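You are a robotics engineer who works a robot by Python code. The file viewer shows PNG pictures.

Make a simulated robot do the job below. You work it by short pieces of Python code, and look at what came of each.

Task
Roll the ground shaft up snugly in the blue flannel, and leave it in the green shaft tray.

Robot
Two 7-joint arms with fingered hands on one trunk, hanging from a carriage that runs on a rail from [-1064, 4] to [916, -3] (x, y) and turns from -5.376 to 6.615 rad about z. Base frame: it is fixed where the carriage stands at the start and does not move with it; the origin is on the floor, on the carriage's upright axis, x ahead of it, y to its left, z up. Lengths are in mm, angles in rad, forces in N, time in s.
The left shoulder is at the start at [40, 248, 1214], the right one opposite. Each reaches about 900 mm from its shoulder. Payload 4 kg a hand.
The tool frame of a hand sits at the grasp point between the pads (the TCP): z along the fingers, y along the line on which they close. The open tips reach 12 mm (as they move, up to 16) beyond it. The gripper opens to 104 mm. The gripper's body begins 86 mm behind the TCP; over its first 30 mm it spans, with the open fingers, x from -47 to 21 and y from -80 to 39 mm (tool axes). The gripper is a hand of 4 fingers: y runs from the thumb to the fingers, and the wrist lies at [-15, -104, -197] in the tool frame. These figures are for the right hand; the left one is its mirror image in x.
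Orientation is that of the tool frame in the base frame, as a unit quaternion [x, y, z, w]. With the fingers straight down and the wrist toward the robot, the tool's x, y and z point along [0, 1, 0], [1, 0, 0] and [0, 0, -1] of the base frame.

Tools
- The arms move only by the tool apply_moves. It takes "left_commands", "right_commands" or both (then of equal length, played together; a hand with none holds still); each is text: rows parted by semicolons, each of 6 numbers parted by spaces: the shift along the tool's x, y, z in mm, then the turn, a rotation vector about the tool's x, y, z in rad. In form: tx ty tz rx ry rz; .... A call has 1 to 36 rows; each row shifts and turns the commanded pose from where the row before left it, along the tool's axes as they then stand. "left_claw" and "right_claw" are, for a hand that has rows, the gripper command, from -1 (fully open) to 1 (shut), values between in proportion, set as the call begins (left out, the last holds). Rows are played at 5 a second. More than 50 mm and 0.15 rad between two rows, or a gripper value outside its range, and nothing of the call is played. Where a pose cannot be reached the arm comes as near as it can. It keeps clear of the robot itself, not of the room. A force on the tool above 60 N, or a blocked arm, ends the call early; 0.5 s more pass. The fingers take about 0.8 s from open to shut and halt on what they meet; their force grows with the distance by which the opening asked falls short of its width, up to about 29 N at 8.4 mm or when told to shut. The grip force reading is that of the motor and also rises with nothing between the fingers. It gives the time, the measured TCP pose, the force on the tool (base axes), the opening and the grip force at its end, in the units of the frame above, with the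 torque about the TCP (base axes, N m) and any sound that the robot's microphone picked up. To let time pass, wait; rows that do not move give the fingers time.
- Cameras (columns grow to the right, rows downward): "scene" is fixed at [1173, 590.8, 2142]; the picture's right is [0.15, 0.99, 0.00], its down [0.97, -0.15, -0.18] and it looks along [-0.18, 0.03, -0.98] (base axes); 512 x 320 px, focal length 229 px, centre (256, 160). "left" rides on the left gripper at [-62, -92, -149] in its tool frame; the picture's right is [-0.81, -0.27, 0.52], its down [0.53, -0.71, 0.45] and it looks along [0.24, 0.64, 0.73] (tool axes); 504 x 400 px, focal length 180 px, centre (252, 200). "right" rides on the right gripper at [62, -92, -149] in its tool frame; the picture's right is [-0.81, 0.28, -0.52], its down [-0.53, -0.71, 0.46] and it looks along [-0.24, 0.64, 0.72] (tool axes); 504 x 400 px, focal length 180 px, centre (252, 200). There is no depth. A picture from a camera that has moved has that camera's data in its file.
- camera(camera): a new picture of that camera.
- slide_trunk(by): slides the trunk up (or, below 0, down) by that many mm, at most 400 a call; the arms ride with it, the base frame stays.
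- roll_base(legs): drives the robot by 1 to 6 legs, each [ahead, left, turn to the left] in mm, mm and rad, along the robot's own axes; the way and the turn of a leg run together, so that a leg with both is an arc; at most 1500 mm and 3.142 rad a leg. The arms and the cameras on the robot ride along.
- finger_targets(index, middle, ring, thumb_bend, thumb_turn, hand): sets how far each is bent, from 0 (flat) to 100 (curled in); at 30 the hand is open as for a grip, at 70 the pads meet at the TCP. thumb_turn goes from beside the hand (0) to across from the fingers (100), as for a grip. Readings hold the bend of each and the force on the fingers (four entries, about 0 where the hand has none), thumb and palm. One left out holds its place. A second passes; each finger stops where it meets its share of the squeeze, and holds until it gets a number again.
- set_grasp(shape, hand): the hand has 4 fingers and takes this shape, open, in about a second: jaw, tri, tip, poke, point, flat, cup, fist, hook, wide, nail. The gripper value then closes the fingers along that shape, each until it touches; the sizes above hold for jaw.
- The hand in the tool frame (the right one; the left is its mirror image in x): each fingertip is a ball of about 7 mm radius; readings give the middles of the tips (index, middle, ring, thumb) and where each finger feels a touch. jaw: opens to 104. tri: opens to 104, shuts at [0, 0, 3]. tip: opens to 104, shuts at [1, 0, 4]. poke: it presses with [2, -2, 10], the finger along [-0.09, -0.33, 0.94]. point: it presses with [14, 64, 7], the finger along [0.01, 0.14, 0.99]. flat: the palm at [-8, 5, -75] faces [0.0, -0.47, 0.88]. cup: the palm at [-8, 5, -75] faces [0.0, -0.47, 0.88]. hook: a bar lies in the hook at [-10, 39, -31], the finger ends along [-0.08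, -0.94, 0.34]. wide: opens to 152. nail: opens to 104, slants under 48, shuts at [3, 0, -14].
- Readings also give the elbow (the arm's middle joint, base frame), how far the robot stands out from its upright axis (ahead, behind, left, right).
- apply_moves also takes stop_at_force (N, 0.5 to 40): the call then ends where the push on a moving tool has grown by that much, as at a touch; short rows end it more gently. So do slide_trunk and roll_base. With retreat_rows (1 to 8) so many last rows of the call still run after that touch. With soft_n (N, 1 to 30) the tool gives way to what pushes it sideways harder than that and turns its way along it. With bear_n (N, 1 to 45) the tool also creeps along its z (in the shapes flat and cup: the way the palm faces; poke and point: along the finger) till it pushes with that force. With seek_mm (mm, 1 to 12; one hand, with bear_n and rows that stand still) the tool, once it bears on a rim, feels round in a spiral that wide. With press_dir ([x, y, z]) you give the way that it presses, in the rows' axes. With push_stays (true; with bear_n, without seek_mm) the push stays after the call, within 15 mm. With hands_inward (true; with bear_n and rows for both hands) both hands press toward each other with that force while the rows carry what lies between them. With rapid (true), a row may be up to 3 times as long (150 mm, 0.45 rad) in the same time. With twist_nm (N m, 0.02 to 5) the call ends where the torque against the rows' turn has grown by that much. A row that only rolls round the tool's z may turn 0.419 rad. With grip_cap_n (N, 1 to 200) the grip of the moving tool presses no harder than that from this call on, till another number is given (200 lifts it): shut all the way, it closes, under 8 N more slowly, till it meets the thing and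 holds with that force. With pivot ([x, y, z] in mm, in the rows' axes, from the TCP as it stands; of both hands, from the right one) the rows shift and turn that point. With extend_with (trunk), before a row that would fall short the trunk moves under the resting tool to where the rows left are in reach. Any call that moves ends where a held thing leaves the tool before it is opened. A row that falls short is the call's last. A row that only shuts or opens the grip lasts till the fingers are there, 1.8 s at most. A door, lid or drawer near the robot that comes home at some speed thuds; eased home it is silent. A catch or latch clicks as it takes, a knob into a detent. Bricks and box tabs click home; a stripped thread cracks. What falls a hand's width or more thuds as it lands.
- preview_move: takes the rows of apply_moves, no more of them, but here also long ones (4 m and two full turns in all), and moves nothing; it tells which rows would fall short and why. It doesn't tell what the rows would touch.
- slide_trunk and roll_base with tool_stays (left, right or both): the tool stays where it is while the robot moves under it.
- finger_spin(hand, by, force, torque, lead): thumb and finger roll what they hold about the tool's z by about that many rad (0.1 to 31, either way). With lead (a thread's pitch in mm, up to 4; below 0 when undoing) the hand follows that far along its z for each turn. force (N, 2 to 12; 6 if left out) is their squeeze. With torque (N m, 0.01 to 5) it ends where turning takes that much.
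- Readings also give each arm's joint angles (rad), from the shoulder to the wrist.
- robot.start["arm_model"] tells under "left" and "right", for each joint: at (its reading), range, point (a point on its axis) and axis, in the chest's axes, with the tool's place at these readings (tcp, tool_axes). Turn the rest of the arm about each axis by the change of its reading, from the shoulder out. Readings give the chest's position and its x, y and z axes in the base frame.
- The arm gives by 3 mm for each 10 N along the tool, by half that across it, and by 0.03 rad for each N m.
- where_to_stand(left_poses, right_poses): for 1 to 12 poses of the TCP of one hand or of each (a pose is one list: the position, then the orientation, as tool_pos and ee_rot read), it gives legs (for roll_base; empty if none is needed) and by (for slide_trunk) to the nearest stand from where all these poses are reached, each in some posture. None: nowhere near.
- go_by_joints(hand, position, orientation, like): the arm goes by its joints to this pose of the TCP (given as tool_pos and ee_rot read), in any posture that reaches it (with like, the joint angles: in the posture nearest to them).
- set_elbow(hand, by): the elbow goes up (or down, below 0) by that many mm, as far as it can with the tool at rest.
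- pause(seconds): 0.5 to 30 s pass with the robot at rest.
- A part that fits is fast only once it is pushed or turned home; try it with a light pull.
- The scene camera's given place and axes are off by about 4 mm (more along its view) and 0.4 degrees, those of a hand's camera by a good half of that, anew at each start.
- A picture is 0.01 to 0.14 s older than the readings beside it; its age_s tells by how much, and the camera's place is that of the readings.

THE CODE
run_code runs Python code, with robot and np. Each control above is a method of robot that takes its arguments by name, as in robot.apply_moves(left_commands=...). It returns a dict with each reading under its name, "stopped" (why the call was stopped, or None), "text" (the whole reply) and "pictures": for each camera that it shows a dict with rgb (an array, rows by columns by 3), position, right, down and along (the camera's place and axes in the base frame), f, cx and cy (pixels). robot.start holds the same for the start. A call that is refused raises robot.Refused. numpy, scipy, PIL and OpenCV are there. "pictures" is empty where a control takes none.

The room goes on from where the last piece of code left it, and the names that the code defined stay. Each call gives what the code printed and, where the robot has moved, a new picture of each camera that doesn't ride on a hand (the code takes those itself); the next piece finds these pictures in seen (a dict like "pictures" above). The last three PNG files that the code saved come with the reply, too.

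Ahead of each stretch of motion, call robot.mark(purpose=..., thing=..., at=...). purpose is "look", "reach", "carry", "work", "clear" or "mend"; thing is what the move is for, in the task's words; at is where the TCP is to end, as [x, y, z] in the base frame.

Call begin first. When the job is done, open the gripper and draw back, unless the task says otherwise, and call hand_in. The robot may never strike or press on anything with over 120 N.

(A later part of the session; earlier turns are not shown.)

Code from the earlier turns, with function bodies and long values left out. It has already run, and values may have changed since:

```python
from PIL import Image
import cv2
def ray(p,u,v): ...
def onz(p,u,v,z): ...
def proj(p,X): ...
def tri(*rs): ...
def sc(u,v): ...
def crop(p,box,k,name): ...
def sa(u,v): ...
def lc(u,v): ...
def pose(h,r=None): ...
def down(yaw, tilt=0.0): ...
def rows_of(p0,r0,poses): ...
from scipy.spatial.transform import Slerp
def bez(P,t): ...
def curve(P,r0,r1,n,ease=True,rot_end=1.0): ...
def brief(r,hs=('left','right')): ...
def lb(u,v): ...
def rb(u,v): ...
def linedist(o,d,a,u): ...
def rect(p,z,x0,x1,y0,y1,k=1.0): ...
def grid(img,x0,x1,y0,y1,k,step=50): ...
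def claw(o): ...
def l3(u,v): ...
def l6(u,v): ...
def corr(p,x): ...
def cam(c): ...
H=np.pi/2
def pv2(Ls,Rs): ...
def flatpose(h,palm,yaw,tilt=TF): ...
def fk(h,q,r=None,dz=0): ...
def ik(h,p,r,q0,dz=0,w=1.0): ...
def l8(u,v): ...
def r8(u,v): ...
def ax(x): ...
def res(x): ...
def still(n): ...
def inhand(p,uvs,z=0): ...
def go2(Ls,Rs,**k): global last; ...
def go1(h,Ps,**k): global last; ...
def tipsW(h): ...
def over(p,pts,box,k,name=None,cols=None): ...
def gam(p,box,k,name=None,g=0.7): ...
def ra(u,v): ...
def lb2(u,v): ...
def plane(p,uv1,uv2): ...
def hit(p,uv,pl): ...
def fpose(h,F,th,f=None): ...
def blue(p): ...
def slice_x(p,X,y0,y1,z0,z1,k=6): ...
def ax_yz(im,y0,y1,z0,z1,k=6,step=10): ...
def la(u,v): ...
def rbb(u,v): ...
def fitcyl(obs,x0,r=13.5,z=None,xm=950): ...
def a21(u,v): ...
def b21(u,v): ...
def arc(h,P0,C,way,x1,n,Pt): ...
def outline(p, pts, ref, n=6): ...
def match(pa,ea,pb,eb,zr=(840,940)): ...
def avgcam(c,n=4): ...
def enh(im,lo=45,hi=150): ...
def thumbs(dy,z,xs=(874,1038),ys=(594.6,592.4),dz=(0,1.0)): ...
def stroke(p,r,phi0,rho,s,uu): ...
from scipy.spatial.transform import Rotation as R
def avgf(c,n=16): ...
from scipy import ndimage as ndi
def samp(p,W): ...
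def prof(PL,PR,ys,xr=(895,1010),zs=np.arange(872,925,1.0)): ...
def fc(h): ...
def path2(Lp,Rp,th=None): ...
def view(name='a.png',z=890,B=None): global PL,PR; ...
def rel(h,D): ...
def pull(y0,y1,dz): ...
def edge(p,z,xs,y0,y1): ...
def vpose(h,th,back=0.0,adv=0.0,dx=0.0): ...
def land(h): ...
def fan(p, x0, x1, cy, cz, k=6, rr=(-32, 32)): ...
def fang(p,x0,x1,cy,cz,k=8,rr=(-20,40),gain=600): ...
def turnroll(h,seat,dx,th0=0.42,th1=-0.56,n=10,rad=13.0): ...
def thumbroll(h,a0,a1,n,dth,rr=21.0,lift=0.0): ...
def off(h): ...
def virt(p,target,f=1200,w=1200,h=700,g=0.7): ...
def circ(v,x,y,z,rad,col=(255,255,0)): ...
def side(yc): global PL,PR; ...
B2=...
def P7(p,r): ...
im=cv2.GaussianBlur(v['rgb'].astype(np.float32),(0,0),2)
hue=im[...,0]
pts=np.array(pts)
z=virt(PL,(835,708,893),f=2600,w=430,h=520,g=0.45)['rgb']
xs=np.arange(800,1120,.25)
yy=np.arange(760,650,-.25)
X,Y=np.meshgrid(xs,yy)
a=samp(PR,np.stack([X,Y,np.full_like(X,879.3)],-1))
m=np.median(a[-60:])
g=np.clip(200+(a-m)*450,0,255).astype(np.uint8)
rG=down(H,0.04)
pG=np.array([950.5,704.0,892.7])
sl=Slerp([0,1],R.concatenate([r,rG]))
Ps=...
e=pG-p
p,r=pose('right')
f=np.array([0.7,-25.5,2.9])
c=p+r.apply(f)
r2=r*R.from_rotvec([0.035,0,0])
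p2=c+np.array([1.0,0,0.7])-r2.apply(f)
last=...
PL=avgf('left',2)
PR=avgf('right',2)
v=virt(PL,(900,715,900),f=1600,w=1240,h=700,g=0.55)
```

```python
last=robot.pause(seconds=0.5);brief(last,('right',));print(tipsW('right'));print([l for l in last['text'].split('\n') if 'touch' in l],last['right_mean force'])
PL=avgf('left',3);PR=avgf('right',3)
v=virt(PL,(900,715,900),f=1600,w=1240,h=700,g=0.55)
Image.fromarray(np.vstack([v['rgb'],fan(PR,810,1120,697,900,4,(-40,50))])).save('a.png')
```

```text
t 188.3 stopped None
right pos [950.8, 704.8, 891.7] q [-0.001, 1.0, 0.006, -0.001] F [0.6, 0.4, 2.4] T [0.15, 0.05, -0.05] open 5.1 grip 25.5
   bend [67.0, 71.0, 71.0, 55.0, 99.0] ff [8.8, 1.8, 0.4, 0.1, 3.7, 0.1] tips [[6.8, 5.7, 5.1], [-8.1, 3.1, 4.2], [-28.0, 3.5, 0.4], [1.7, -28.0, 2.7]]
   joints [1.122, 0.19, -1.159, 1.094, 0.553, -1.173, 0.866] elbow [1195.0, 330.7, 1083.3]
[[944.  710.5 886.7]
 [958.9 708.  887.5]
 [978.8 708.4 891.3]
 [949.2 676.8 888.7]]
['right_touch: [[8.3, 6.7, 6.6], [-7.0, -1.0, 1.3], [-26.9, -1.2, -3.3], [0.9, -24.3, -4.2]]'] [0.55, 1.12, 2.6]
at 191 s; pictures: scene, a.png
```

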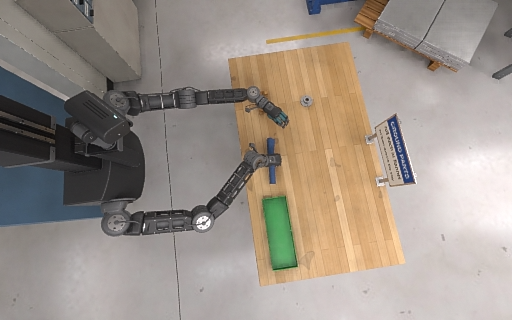

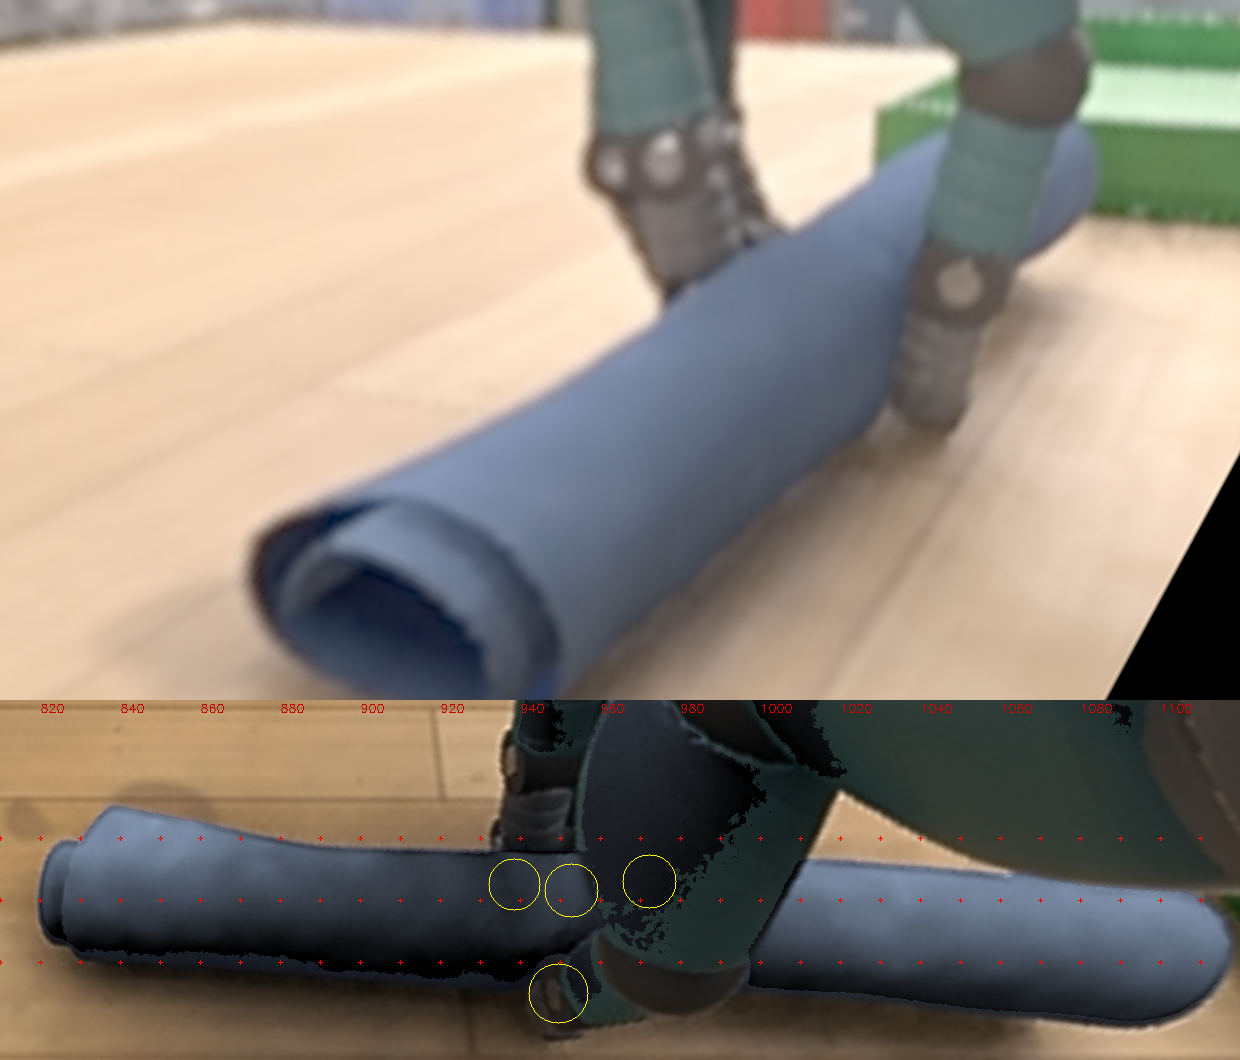

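```python
p,r=pose('right');f=np.array([-5,5,4.]);c=p+r.apply(f);Ps=[]
for dz,a in ((2,0.02),(5,0.06),(9,0.11),(13,0.16),(16,0.2)):
    ri=r*R.from_rotvec([a,0,0]);Ps.append((c+np.array([0,-0.3*dz,dz])-ri.apply(f),ri))
robot.mark(purpose='carry',thing='ground shaft rolled in the blue flannel',at=[1322.,680.,897.])
go1('right',Ps);brief(last,('right',));print(tipsW('right'));print([l for l in last['text'].split('\n') if 'touch' in l])
PL=avgf('left',1);PR=avgf('right',1)
v=virt(PL,(900,710,905),f=1500,w=1240,h=700,g=0.55)
Image.fromarray(np.vstack([v['rgb'],fan(PR,810,1120,692,915,4,(-45,50))])).save('a.png')
```

```text
t 192.8 stopped None
right pos [951.2, 700.5, 906.3] q [0.003, 0.995, -0.097, 0.0] F [0.2, 0.6, -8.4] T [0.06, -0.03, 0.01] open 4.9 grip 26.3
   bend [66.0, 71.0, 71.0, 55.0, 100.0] ff [3.6, 1.8, 0.3, 0.0, 3.6, 0.1] tips [[6.8, 6.5, 4.6], [-8.0, 4.1, 4.0], [-28.0, 3.5, 0.4], [2.1, -26.9, 2.9]]
   joints [1.208, 0.079, -1.096, 0.862, 0.726, -1.29, 0.691] elbow [1160.3, 341.5, 1109.7]
[[944.4 706.  900.5]
 [959.2 703.7 901.6]
 [979.2 703.7 905.2]
 [948.9 673.6 908.6]]
['right_touch: [[7.6, 4.2, -3.0], [-7.2, 0.0, 1.2], [-27.3, -0.9, -2.9], [0.9, -23.2, -3.6]]']
at 194 s; pictures: scene, a.png
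```

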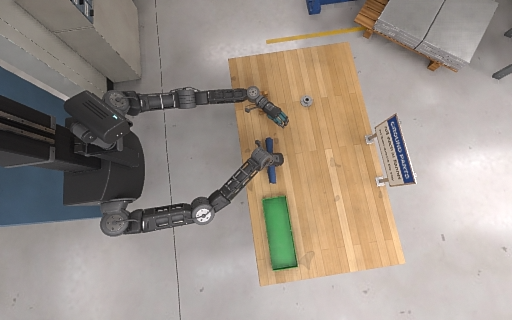

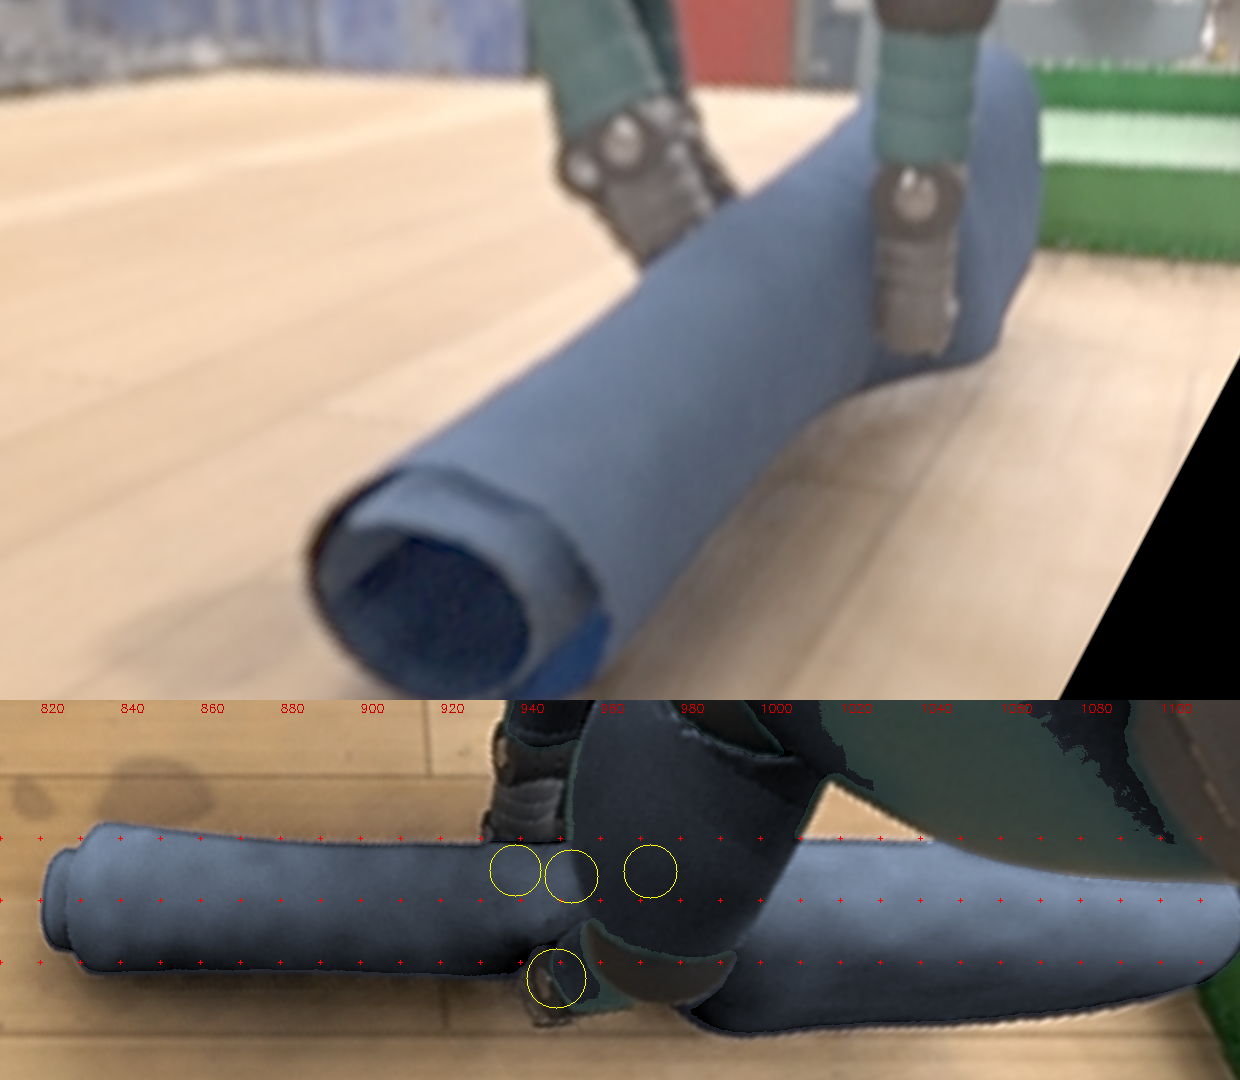

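```python
v0=v['rgb'].copy()
last=robot.pause(seconds=0.6);brief(last,('right',));print(tipsW('right'));print([l for l in last['text'].split('\n') if 'touch' in l],last['right_mean force'])
PL=avgf('left',1)
v=virt(PL,(900,710,905),f=1500,w=1240,h=700,g=0.55)
d=np.dstack([v0[...,0],v['rgb'][...,0],v['rgb'][...,0]])
Image.fromarray(np.vstack([v['rgb'],d])).save('a.png')
```

```text
t 197.6 stopped None
right pos [951.3, 700.2, 906.0] q [0.003, 0.995, -0.096, 0.0] F [0.3, 0.6, -8.6] T [0.08, -0.06, -0.01] open 4.8 grip 25.8
   bend [66.0, 71.0, 71.0, 55.0, 100.0] ff [3.4, 1.7, 0.3, 0.0, 3.6, 0.0] tips [[6.8, 6.5, 4.6], [-8.0, 3.2, 4.0], [-28.0, 3.5, 0.4], [2.1, -26.9, 2.9]]
   joints [1.206, 0.08, -1.096, 0.866, 0.724, -1.29, 0.693] elbow [1161.2, 344.1, 1110.3]
[[944.5 705.7 900.2]
 [959.3 702.5 901.5]
 [979.3 703.4 905. ]
 [949.  673.3 908.3]]
['right_touch: [[7.9, 4.8, -2.9], [-6.3, -1.2, 1.0], -, [1.9, -23.1, -4.6]]'] [0.13, -0.24, -9.04]
at 198 s; pictures: scene, a.png
```

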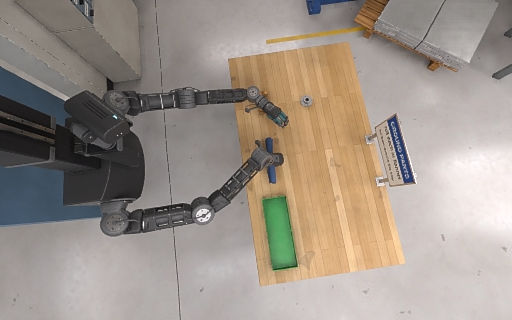

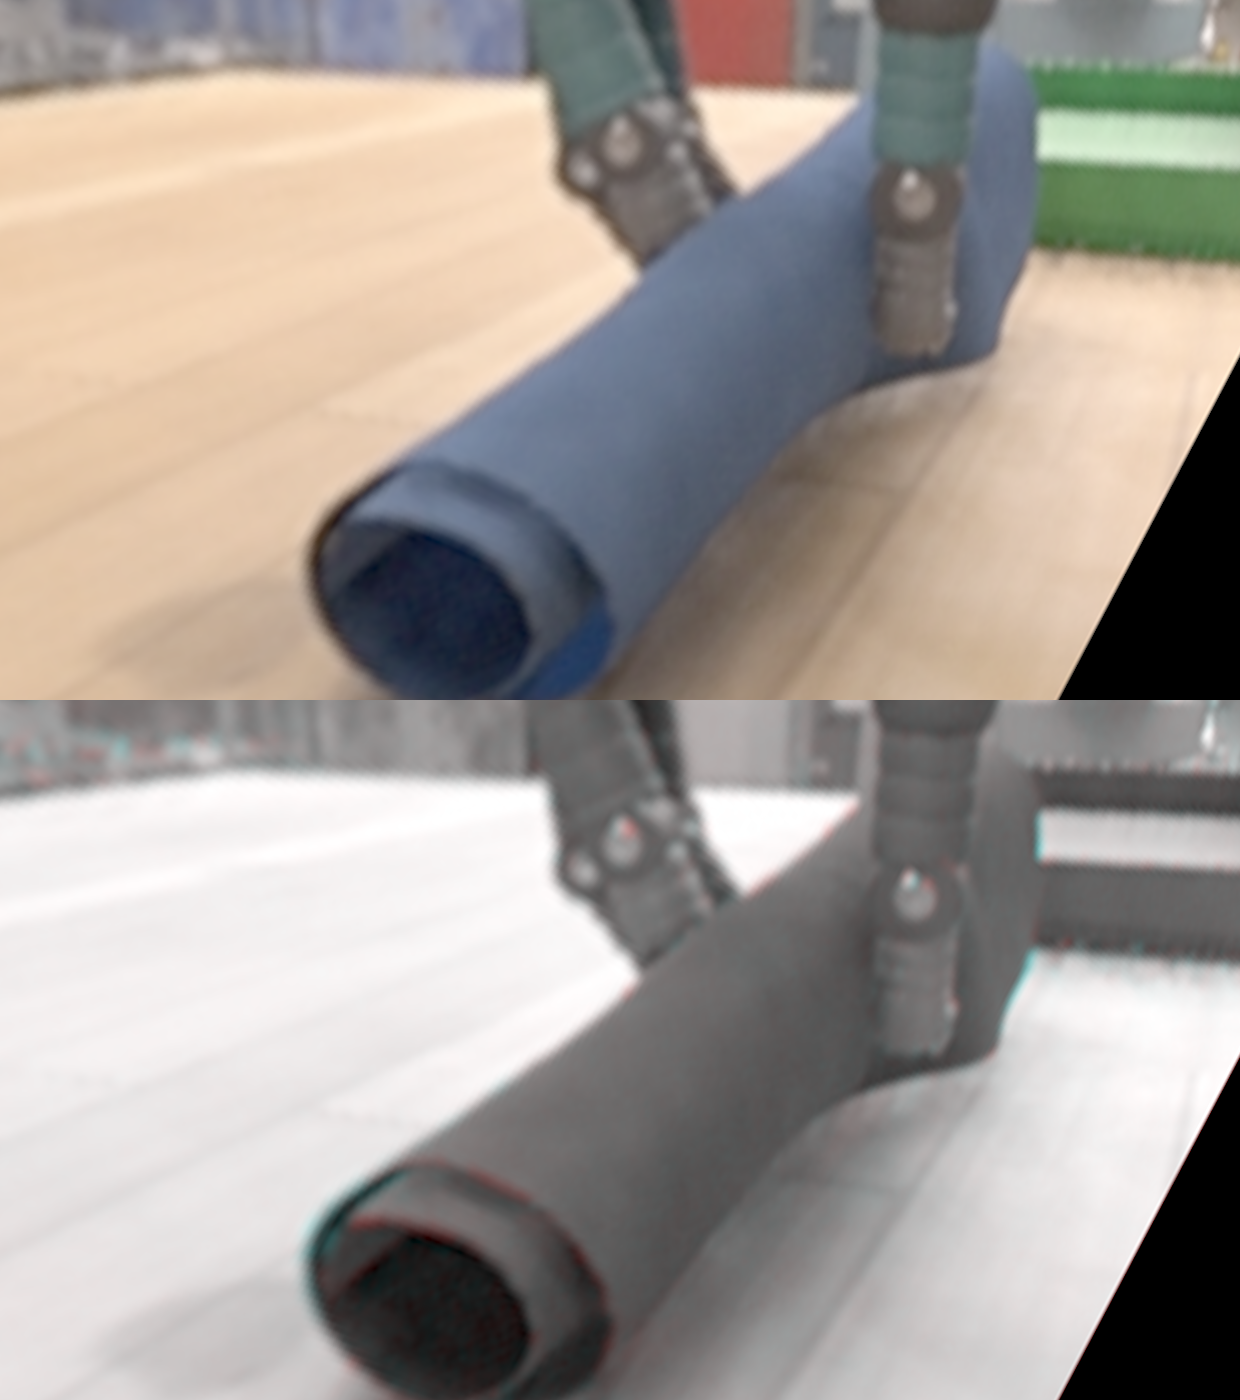

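```python
p,r=pose('right');C0=np.array([950,690,914.]);fC=r.inv().apply(C0-p);print(fC)
r1=R.from_rotvec([0,0,0.07])*R.from_rotvec([0,0.11,0])*r
Cs=curve([C0,C0+np.array([0,0,45.]),np.array([975,695,975.]),np.array([1020,700,976.])],r,r1,8,rot_end=0.8)
Ps=[(c-s.apply(fC),s) for c,s in Cs]
t=robot.preview_move(right_commands=rows_of(p,r,Ps))['text'];print(t)
C1=np.array([1325,720,945.]);C2=np.array([1325,660,903.])
print(robot.preview_move(right_commands=rows_of(p,r,Ps+[(np.array([1200,715,976.])-r1.apply(fC),r1),(C1-r1.apply(fC),r1),(C2-r1.apply(fC),r1)]))['text'])
if 'every row is in reach' in t:
    go1('right',Ps);brief(last,('right',));print(tipsW('right'));print([l for l in last['text'].split('\n') if 'touch' in l])
    PL=avgf('left',1);PR=avgf('right',1)
    v=virt(PL,(960,700,965),f=1800,w=1240,h=640,g=0.55)
    for x in (916,1020,1124): circ(v,x-7,700,976,15.5)
    Image.fromarray(np.vstack([v['rgb'],fan(PR,870,1180,700,976,4,(-60,45))])).save('a.png')
```

```text
[  1.2 -11.5  -5.9]
every row is in reach
right fingertips at the last pose, as now bent (base frame): [[1011.0, 717.0, 964.0], [1027.0, 714.0, 964.0], [1047.0, 717.0, 965.0], [1020.0, 684.0, 972.0]]
every row is in reach
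right fingertips at the last pose, as now bent (base frame): [[1316.0, 678.0, 891.0], [1332.0, 675.0, 891.0], [1352.0, 678.0, 891.0], [1325.0, 645.0, 899.0]]
t 204.3 stopped None
right pos [1019.3, 712.2, 969.7] q [-0.038, 0.993, -0.1, -0.053] F [-0.1, 0.3, -9.4] T [0.07, -0.04, 0.0] open 4.7 grip 26.2
   bend [66.0, 71.0, 71.0, 55.0, 100.0] ff [3.4, 1.6, 0.3, 0.0, 3.8, 0.1] tips [[6.8, 6.5, 4.6], [-8.0, 3.2, 4.0], [-28.0, 3.5, 0.4], [2.1, -26.9, 2.9]]
   joints [1.239, 0.257, -0.969, 0.974, 0.895, -1.335, 0.503] elbow [1217.2, 339.4, 1123.7]
[[1011.5  717.2  964.7]
 [1026.6  715.   964.3]
 [1046.7  717.4  965.5]
 [1019.2  685.2  972.3]]
['right_touch: [[7.5, 4.1, -4.1], [-7.0, -0.6, 0.9], [-26.7, -0.7, -2.8], [0.8, -22.2, -4.6]]']
at 205 s; pictures: scene, a.png
```

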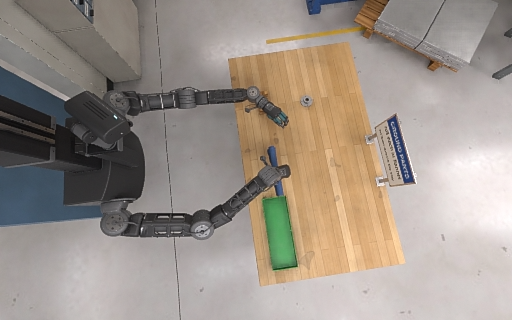

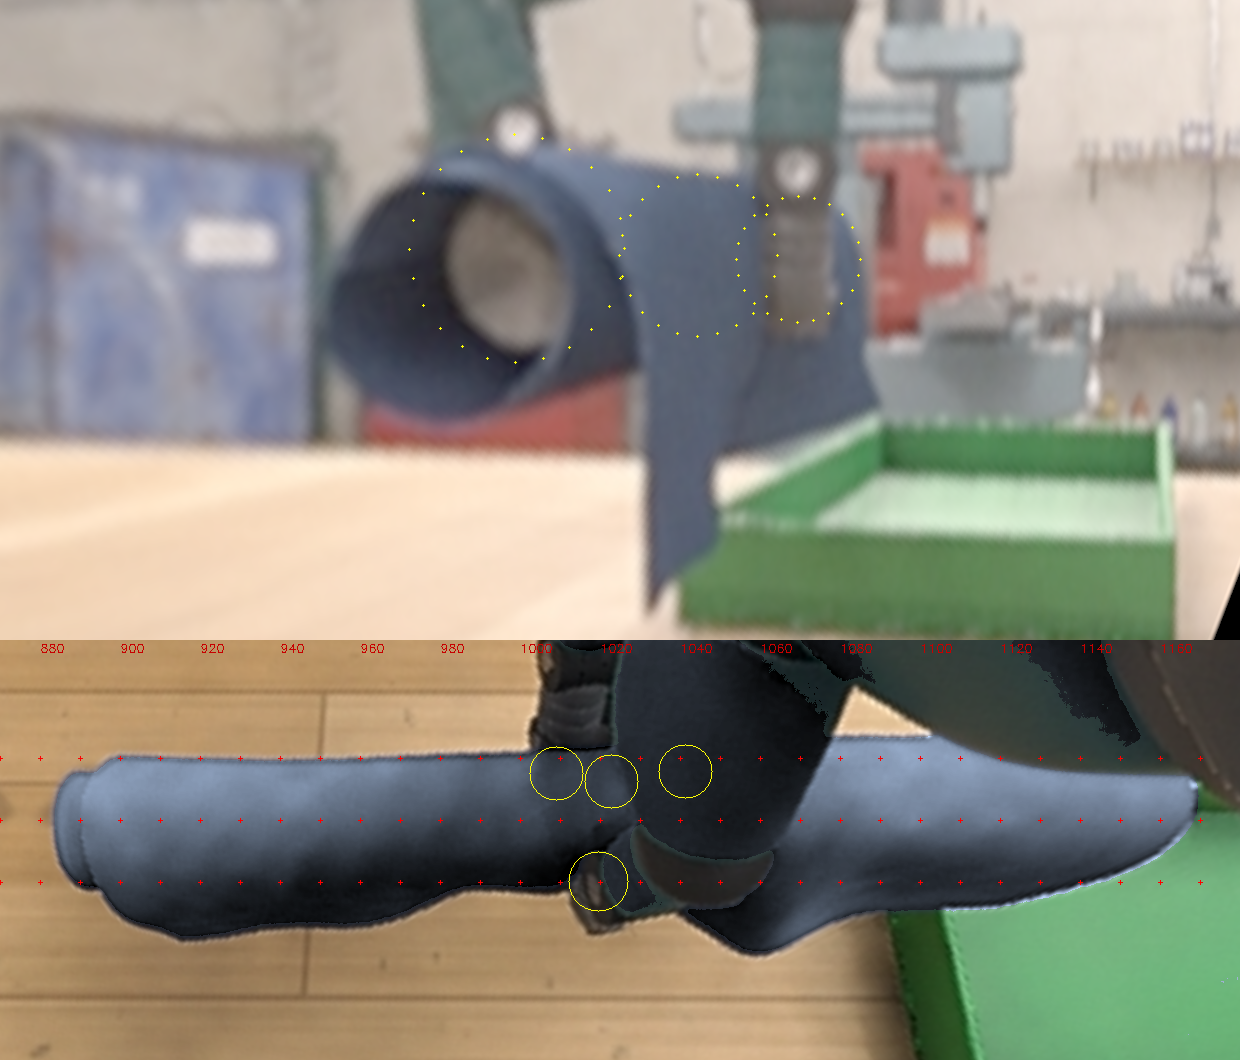

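```python
p,r=pose('right');C=p+r.apply(fC)
r2=R.from_rotvec([0,0,-0.018])*R.from_rotvec([0,0.008,0])*r
Cs=curve([C,np.array([1150,706,980.]),np.array([1300,718,982.]),np.array([1325,720,974.]),np.array([1325,720,950.])],r,r2,14)
for c,s in Cs: print(np.round(c),end=' ')
Ps=[(c-s.apply(fC),s) for c,s in Cs]
t=robot.preview_move(right_commands=rows_of(p,r,Ps))['text'];print(t)
ok=all(c[2]>=966 for c,s in Cs if c[0]<1296)
print(ok)
if 'every row is in reach' in t and ok:
    go1('right',Ps);brief(last,('right',));print(tipsW('right'));print([l for l in last['text'].split('\n') if 'touch' in l])
    PR=avgf('right',1);PL=avgf('left',1)
    B4=(1120,1540,580,780)
    v=virt(PL,(1250,700,925),f=4000,w=1260,h=500,g=0.6)
    Image.fromarray(np.vstack([grid(rect(PR,907,*B4,3),*B4,3,20),v['rgb']])).save('a.png');p,r=pose('right');print(p+r.apply(fC),PR['position'])
```

```text
[1032.  702.  978.] [1050.  703.  978.] [1071.  704.  979.] [1095.  705.  979.] [1121.  706.  979.] [1149.  708.  979.] [1178.  710.  979.] [1207.  712.  979.] [1235.  713.  978.] [1261.  715.  977.] [1285.  717.  974.] [1306.  719.  970.] [1321.  720.  962.] [1325.  720.  950.] every row is in reach
right fingertips at the last pose, as now bent (base frame): [[1317.0, 735.0, 937.0], [1332.0, 733.0, 937.0], [1352.0, 735.0, 937.0], [1324.0, 703.0, 945.0]]
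True
t 212.2 stopped None
right pos [1325.5, 729.3, 942.6] q [-0.031, 0.993, -0.098, -0.058] F [-0.1, -0.9, -9.2] T [0.04, -0.01, 0.02] open 4.6 grip 25.8
   bend [66.0, 71.0, 71.0, 56.0, 100.0] ff [3.4, 1.7, 0.3, 0.0, 4.0, 0.0] tips [[6.8, 6.5, 4.6], [-8.0, 3.2, 4.0], [-28.0, 3.5, 0.4], [1.0, -27.4, 3.4]]
   joints [1.299, 0.482, -0.775, 0.464, 1.079, -1.206, -0.211] elbow [1295.1, 322.0, 1153.0]
[[1317.8  734.4  937.7]
 [1332.8  732.   937.1]
 [1353.   734.1  938.1]
 [1326.1  701.8  944.6]]
['right_touch: [[8.2, 3.7, -4.3], [-7.0, -0.6, 0.8], -, [1.4, -22.8, -5.2]]']
[1325.8  719.1  950.7] [1288.7  663.7 1110.6]
at 213 s; pictures: scene, a.png
```

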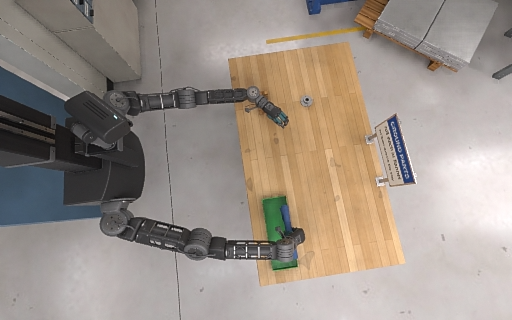

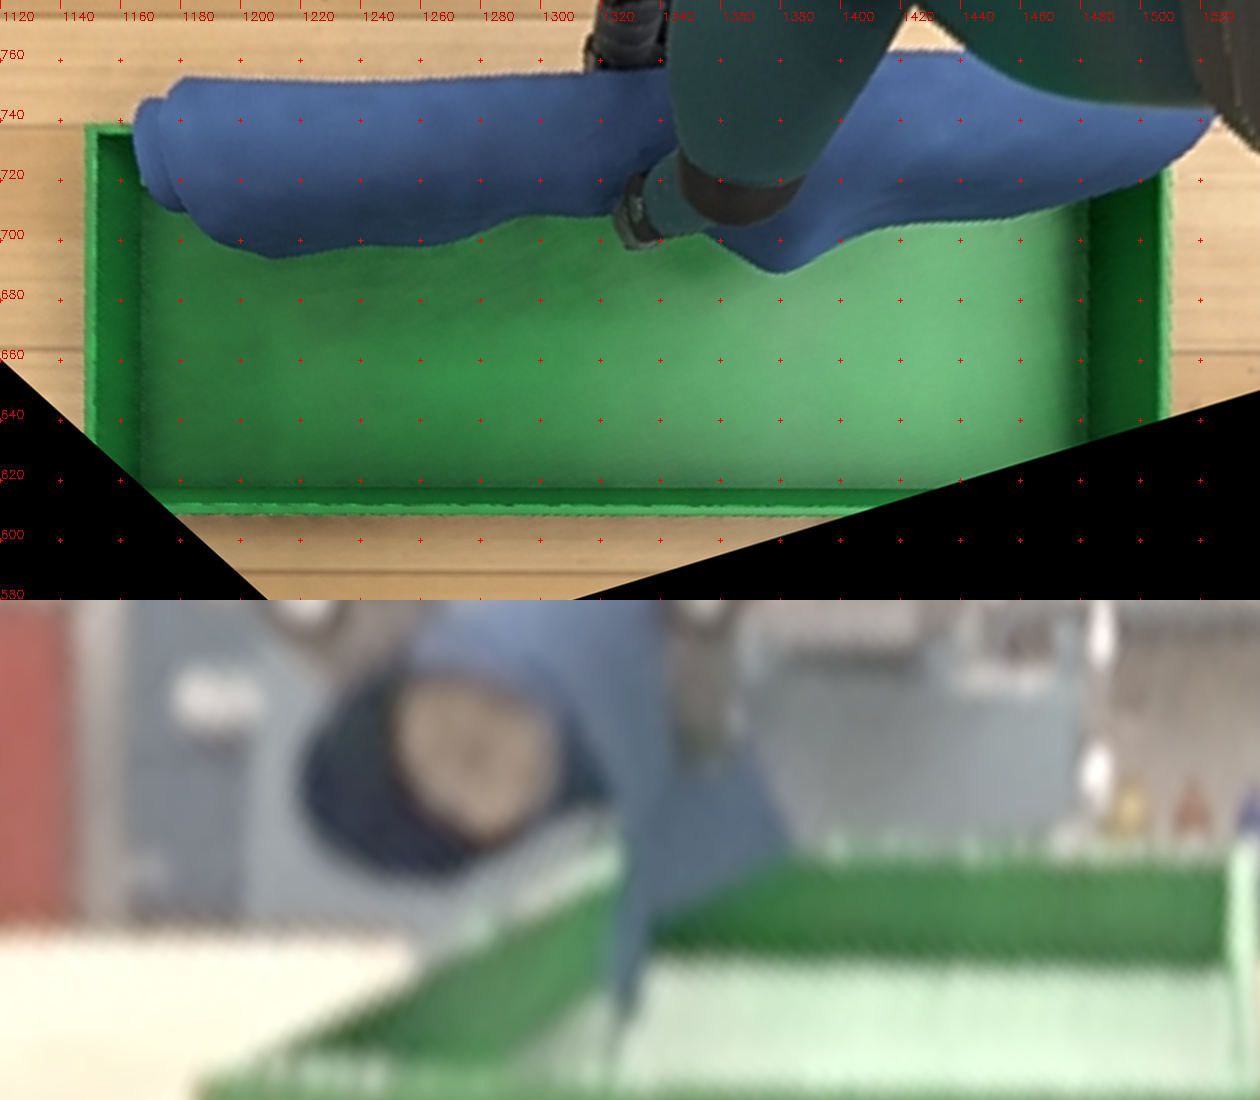

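```python
p,r=pose('right');C=p+r.apply(fC)
r3=R.from_rotvec([0,0,-0.025])*r;sl=Slerp([0,1],R.concatenate([r,r3]))
W=[(719,944),(717,937),(712,932),(704,927.5),(695,923),(686,918.5),(678,914.5),(671,911),(666,908.5),(663,907.3)]
Ps=[]
for i,(y,z) in enumerate(W):
    s=sl(min(1,(i+1)/3));Ps.append((np.array([1326,y,z])-s.apply(fC),s))
t=robot.preview_move(right_commands=rows_of(p,r,Ps))['text'];print(t)
if 'every row is in reach' in t:
    robot.mark(purpose='carry',thing='ground shaft rolled in the blue flannel',at=[float(v) for v in Ps[-1][0]+np.array([0,-3,-4])])
    go1('right',Ps);brief(last,('right',));print(tipsW('right'));print([l for l in last['text'].split('\n') if 'touch' in l])
    PR=avgf('right',1);PL=avgf('left',1)
    B4=(1140,1520,590,750)
    v=virt(PL,(1250,670,905),f=4000,w=1330,h=500,g=0.6)
    Image.fromarray(np.vstack([grid(enh(rect(PR,895,*B4,3.5)),*B4,3.5,20),v['rgb']])).save('a.png');p,r=pose('right');print(p+r.apply(fC),PR['position'])
```

```text
every row is in reach
right fingertips at the last pose, as now bent (base frame): [[1317.0, 680.0, 894.0], [1333.0, 676.0, 893.0], [1353.0, 678.0, 894.0], [1325.0, 647.0, 901.0]]
t 215.3 stopped None
right pos [1323.7, 674.1, 899.4] q [-0.019, 0.993, -0.099, -0.062] F [0.9, 0.4, -8.8] T [0.08, -0.05, 0.0] open 4.6 grip 26.1
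   bend [66.0, 71.0, 71.0, 56.0, 100.0] ff [3.3, 1.7, 0.3, 0.0, 4.0, 0.0] tips [[6.8, 6.5, 4.6], [-8.0, 3.2, 4.0], [-28.0, 3.5, 0.4], [1.0, -27.4, 3.4]]
   joints [1.021, 0.726, -0.78, 0.977, 1.124, -1.201, 0.031] elbow [1361.5, 259.1, 1097.4]
[[1316.1  679.4  894.5]
 [1331.   676.6  893.9]
 [1351.2  678.2  894.8]
 [1323.7  646.6  901.5]]
['right_touch: [[7.9, 3.9, -4.2], [-6.2, -0.6, 1.0], -, [0.5, -23.0, -5.3]]']
[1323.8  663.9  907.5] [1286.8  609.8 1068.3]
at 216 s; pictures: scene, a.png
```

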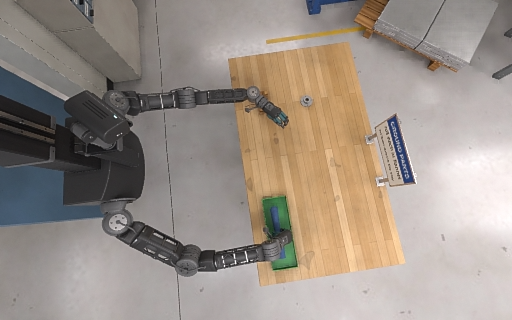

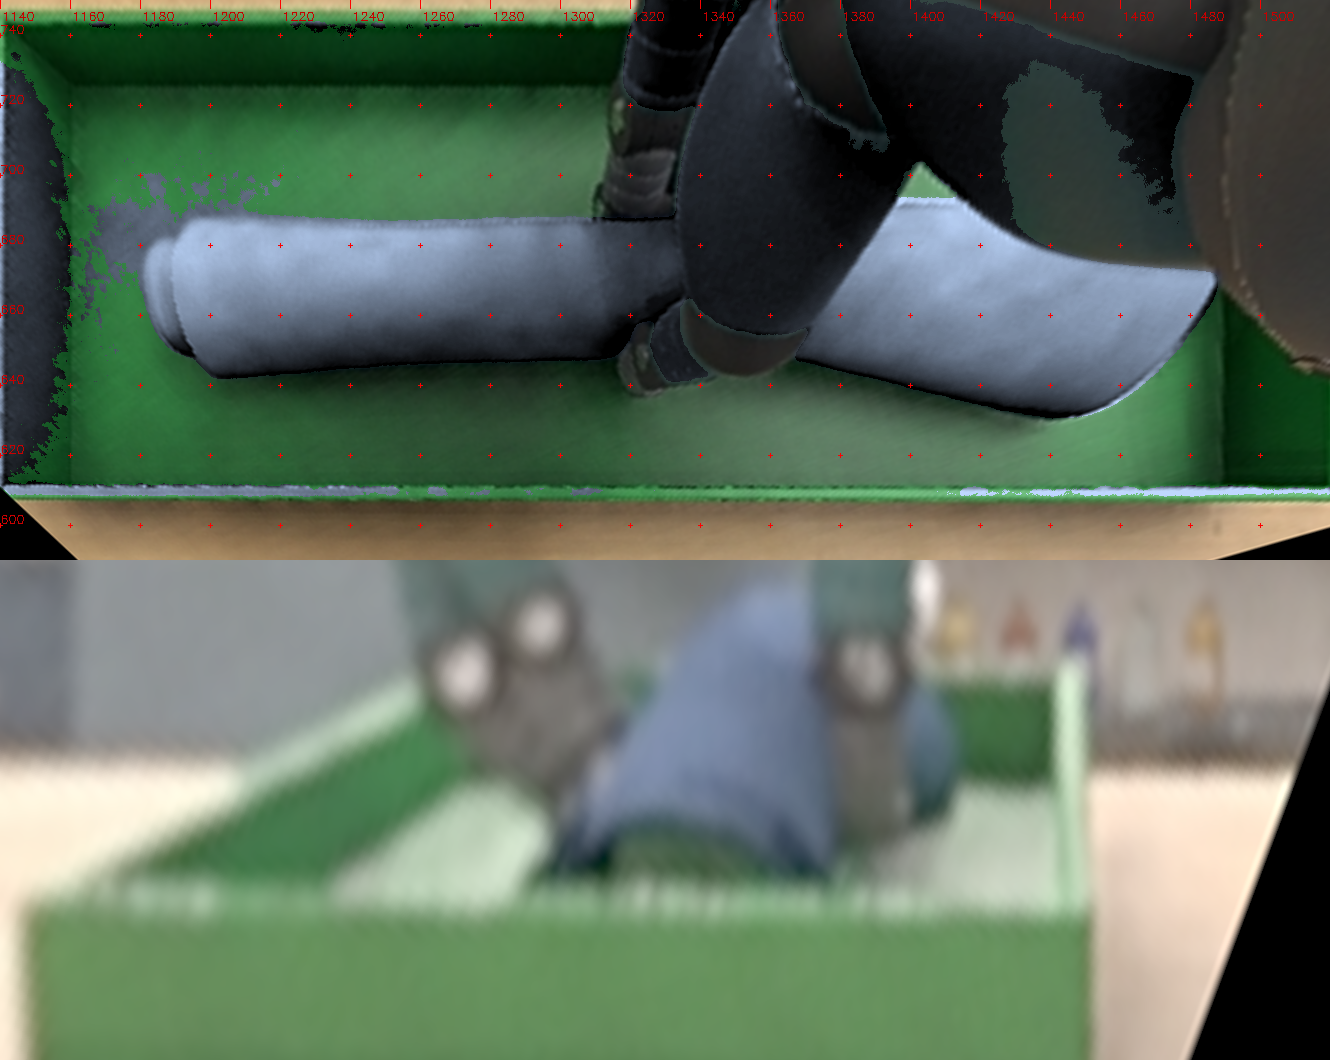

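```python
p,r=pose('right');C=p+r.apply(fC)
r4=R.from_rotvec([0,0,-0.02])*R.from_rotvec([0,0.03,0])*r;sl=Slerp([0,1],R.concatenate([r,r4]))
Ps=[]
for i,(dy,dz) in enumerate([(-2,-1.2),(-4.5,-2.4),(-7,-3.4),(-9,-4.4),(-10,-5.4)]):
    s=sl(min(1,(i+1)/3));Ps.append((C+np.array([0,dy,dz])-s.apply(fC),s))
go1('right',Ps,stop_at_force=3);brief(last,('right',));print(tipsW('right'));print([l for l in last['text'].split('\n') if 'touch' in l])
def trayview():
    global PL,PR
    PR=avgf('right',2);PL=avgf('left',2)
    v=virt(PL,(1250,670,905),f=4000,w=1330,h=500,g=0.6)
    Image.fromarray(np.vstack([grid(rect(PR,895,*B4,3.5),*B4,3.5,20),v['rgb']])).save('a.png');p,r=pose('right');print(p+r.apply(fC),PR['position'])
trayview()
```

```text
t 217.1 stopped stopped in row 4 (right hand): the force on the tool changed by as much as was asked; the commanded pose now lies on the row's line, as far along as the tool got
right pos [1325.7, 671.7, 898.5] q [-0.013, 0.993, -0.096, -0.07] F [-0.4, -1.2, -6.4] T [0.07, -0.09, 0.0] open 4.7 grip 26.2
   bend [66.0, 71.0, 71.0, 56.0, 100.0] ff [3.3, 2.7, 0.3, 0.0, 3.9, 0.0] tips [[6.8, 6.5, 4.6], [-8.0, 3.2, 4.0], [-28.1, 3.4, 1.0], [1.0, -27.4, 3.4]]
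   joints [1.0, 0.742, -0.766, 1.0, 1.134, -1.192, 0.052] elbow [1363.5, 258.0, 1096.4]
[[1318.1  677.1  893.8]
 [1332.9  674.2  892.9]
 [1353.2  675.2  892.9]
 [1325.3  644.1  900.5]]
['right_touch: [[7.9, 3.8, -3.7], [-8.1, -0.5, 3.5], -, [0.9, -23.0, -6.5]]']
[1325.7  661.5  906.6] [1289.9  606.9 1068.9]
at 217 s; pictures: scene, a.png
```

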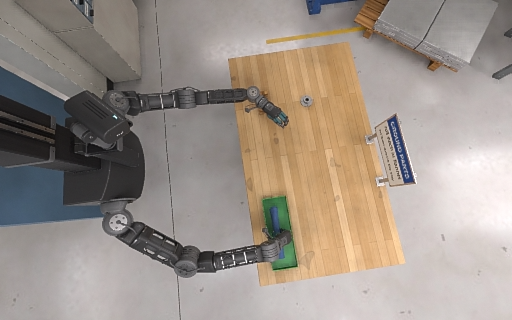

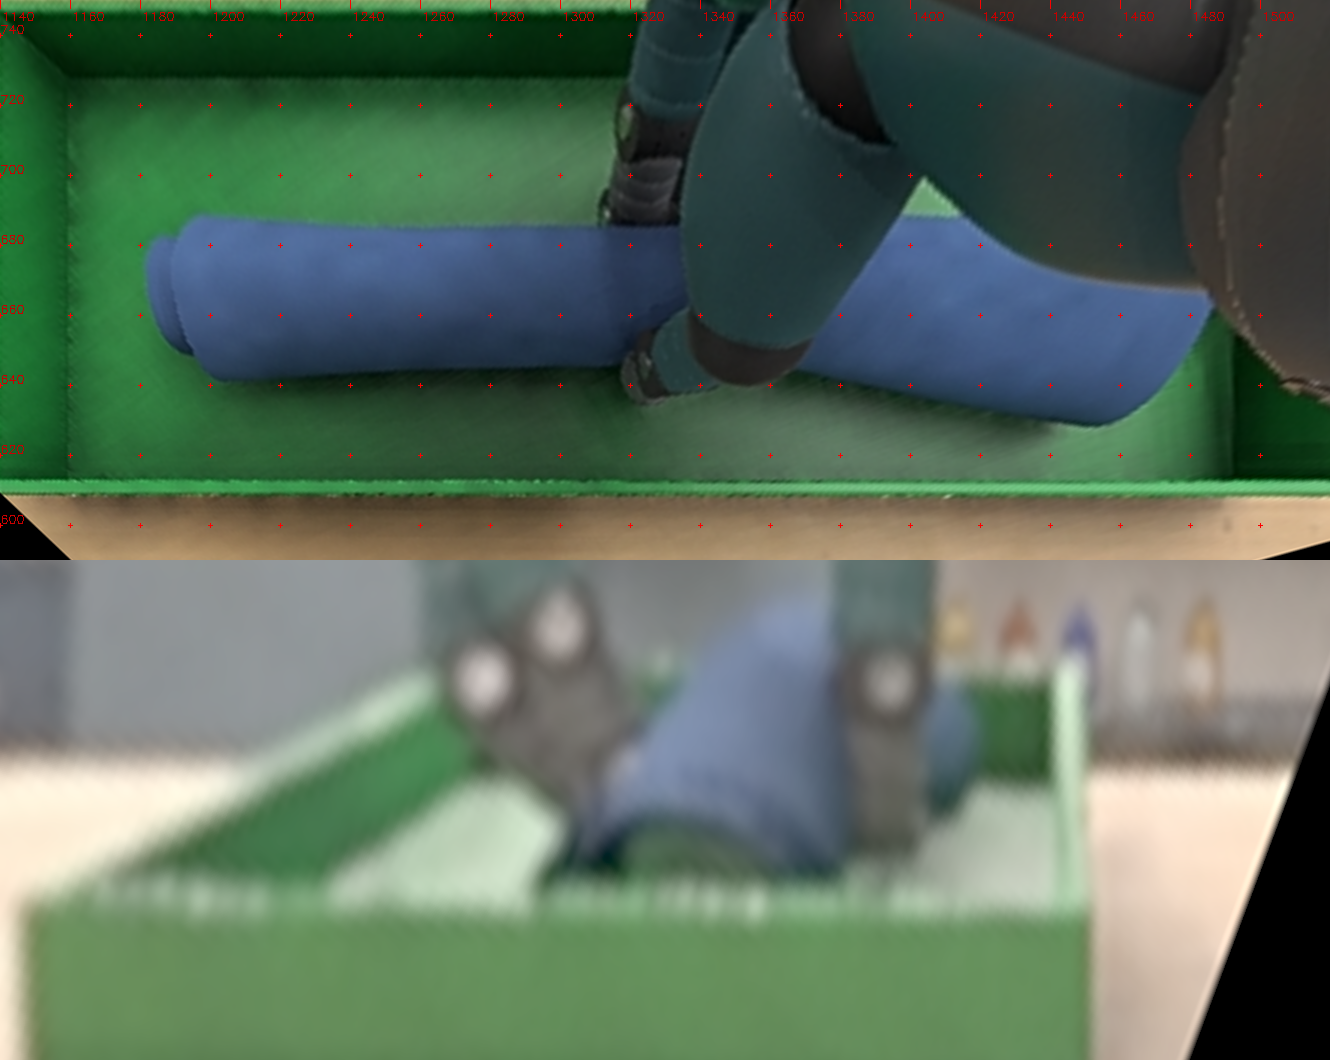

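```python
p,r=pose('right');fT=np.array([-3,4.5,4.2]);T0=p+r.apply(fT)
r5=R.from_rotvec([0,0,-0.096])*r*R.from_rotvec([-0.14,0,0]);sl=Slerp([0,1],R.concatenate([r,r5]))
Ps=[]
for u,dz in ((0.05,2),(0.2,3.2),(0.42,3.6),(0.65,3.6),(0.85,3.3),(0.97,2.6),(1,2.0)):
    s=sl(u);Ps.append((T0+np.array([0,-16.0*u,dz])-s.apply(fT),s))
q,s=Ps[-1];print(q+s.apply(fC),q+s.apply(np.array(last['right_fingertips'])))
t=robot.preview_move(right_commands=rows_of(p,r,Ps))['text'];print(t)
if 'every row is in reach' in t:
    go1('right',Ps);brief(last,('right',));print(tipsW('right'));print([l for l in last['text'].split('\n') if 'touch' in l]);trayview()
```

```text
[1324.   644.1  906.6] [[1318.3  662.1  896. ]
 [1332.8  657.6  894.7]
 [1353.1  656.3  894.8]
 [1321.7  627.9  898.1]]
every row is in reach
right fingertips at the last pose, as now bent (base frame): [[1318.0, 662.0, 895.0], [1332.0, 657.0, 894.0], [1352.0, 655.0, 894.0], [1321.0, 628.0, 898.0]]
t 219.1 stopped None
right pos [1324.2, 655.1, 899.6] q [0.044, 0.996, -0.022, -0.075] F [0.1, 0.7, -8.4] T [0.09, -0.06, 0.02] open 4.7 grip 25.8
   bend [66.0, 71.0, 71.0, 56.0, 100.0] ff [3.3, 1.7, 0.4, 0.0, 3.8, 0.0] tips [[6.8, 6.5, 4.6], [-8.0, 3.2, 4.0], [-28.1, 3.4, 1.0], [1.0, -27.4, 3.4]]
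   joints [0.831, 0.887, -0.724, 1.299, 1.047, -1.047, 0.326] elbow [1398.7, 207.5, 1081.2]
[[1317.4  662.   895.7]
 [1331.7  657.4  894.3]
 [1352.   655.9  894.3]
 [1320.4  627.8  897.8]]
['right_touch: [[8.4, 3.7, -3.4], [-7.0, -1.1, -0.1], -, [1.6, -22.1, -6.8]]']
[1322.9  643.9  906.2] [1280.3  572.6 1060. ]
at 219 s; pictures: scene, a.png
```

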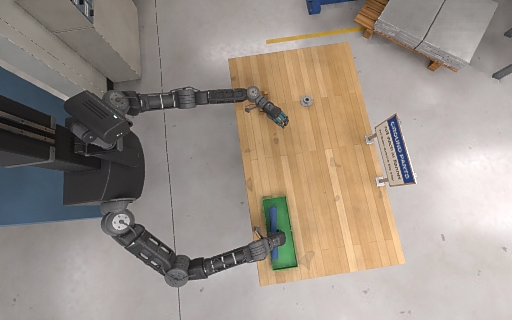

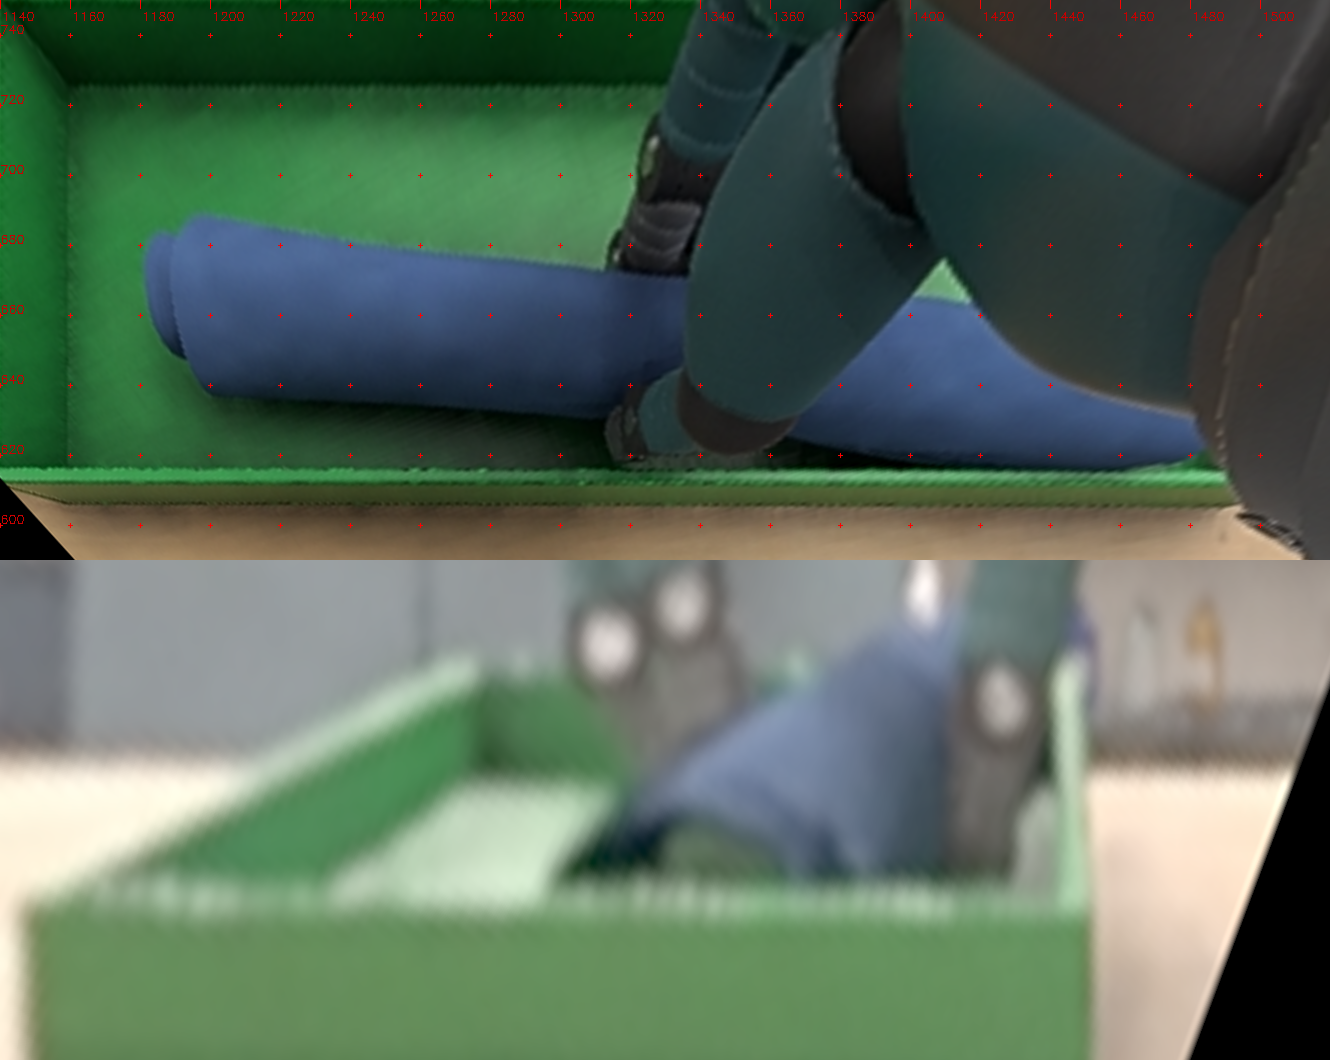

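```python
p,r=pose('right')
robot.mark(purpose='clear',thing='ground shaft rolled in the blue flannel',at=[float(v) for v in p])
last=robot.finger_targets(index=54,middle=54,ring=54,thumb_bend=53,hand='right');brief(last,('right',));print(tipsW('right'));print([l for l in last['text'].split('\n') if 'touch' in l or 'sound' in l])
_=cam('right');trayview()
```

```text
t 221.3 stopped None
right pos [1324.4, 656.5, 900.1] q [0.044, 0.996, -0.022, -0.076] F [0.6, 0.4, 1.5] T [-0.01, 0.04, 0.01] open 42.6 grip 0.2
   bend [54.0, 54.0, 54.0, 54.0, 100.0] ff [0.1, 0.1, 0.1, 0.0, 0.6, 0.0] tips [[6.1, 28.1, 3.9], [-11.3, 28.3, 3.7], [-28.5, 28.1, -0.1], [-4.5, -28.6, 3.0]]
   joints [0.831, 0.887, -0.723, 1.299, 1.049, -1.051, 0.325] elbow [1397.3, 206.4, 1081.0]
[[1320.2  684.9  895.7]
 [1337.3  683.5  893.3]
 [1354.8  681.9  894.5]
 [1326.   627.5  897.9]]
['right_touch: [-, -, -, [-4.0, -42.1, -9.1]]']
[1323.1  645.3  906.7] [1280.9  573.9 1060.4]
at 221 s; pictures: scene, a.png
```

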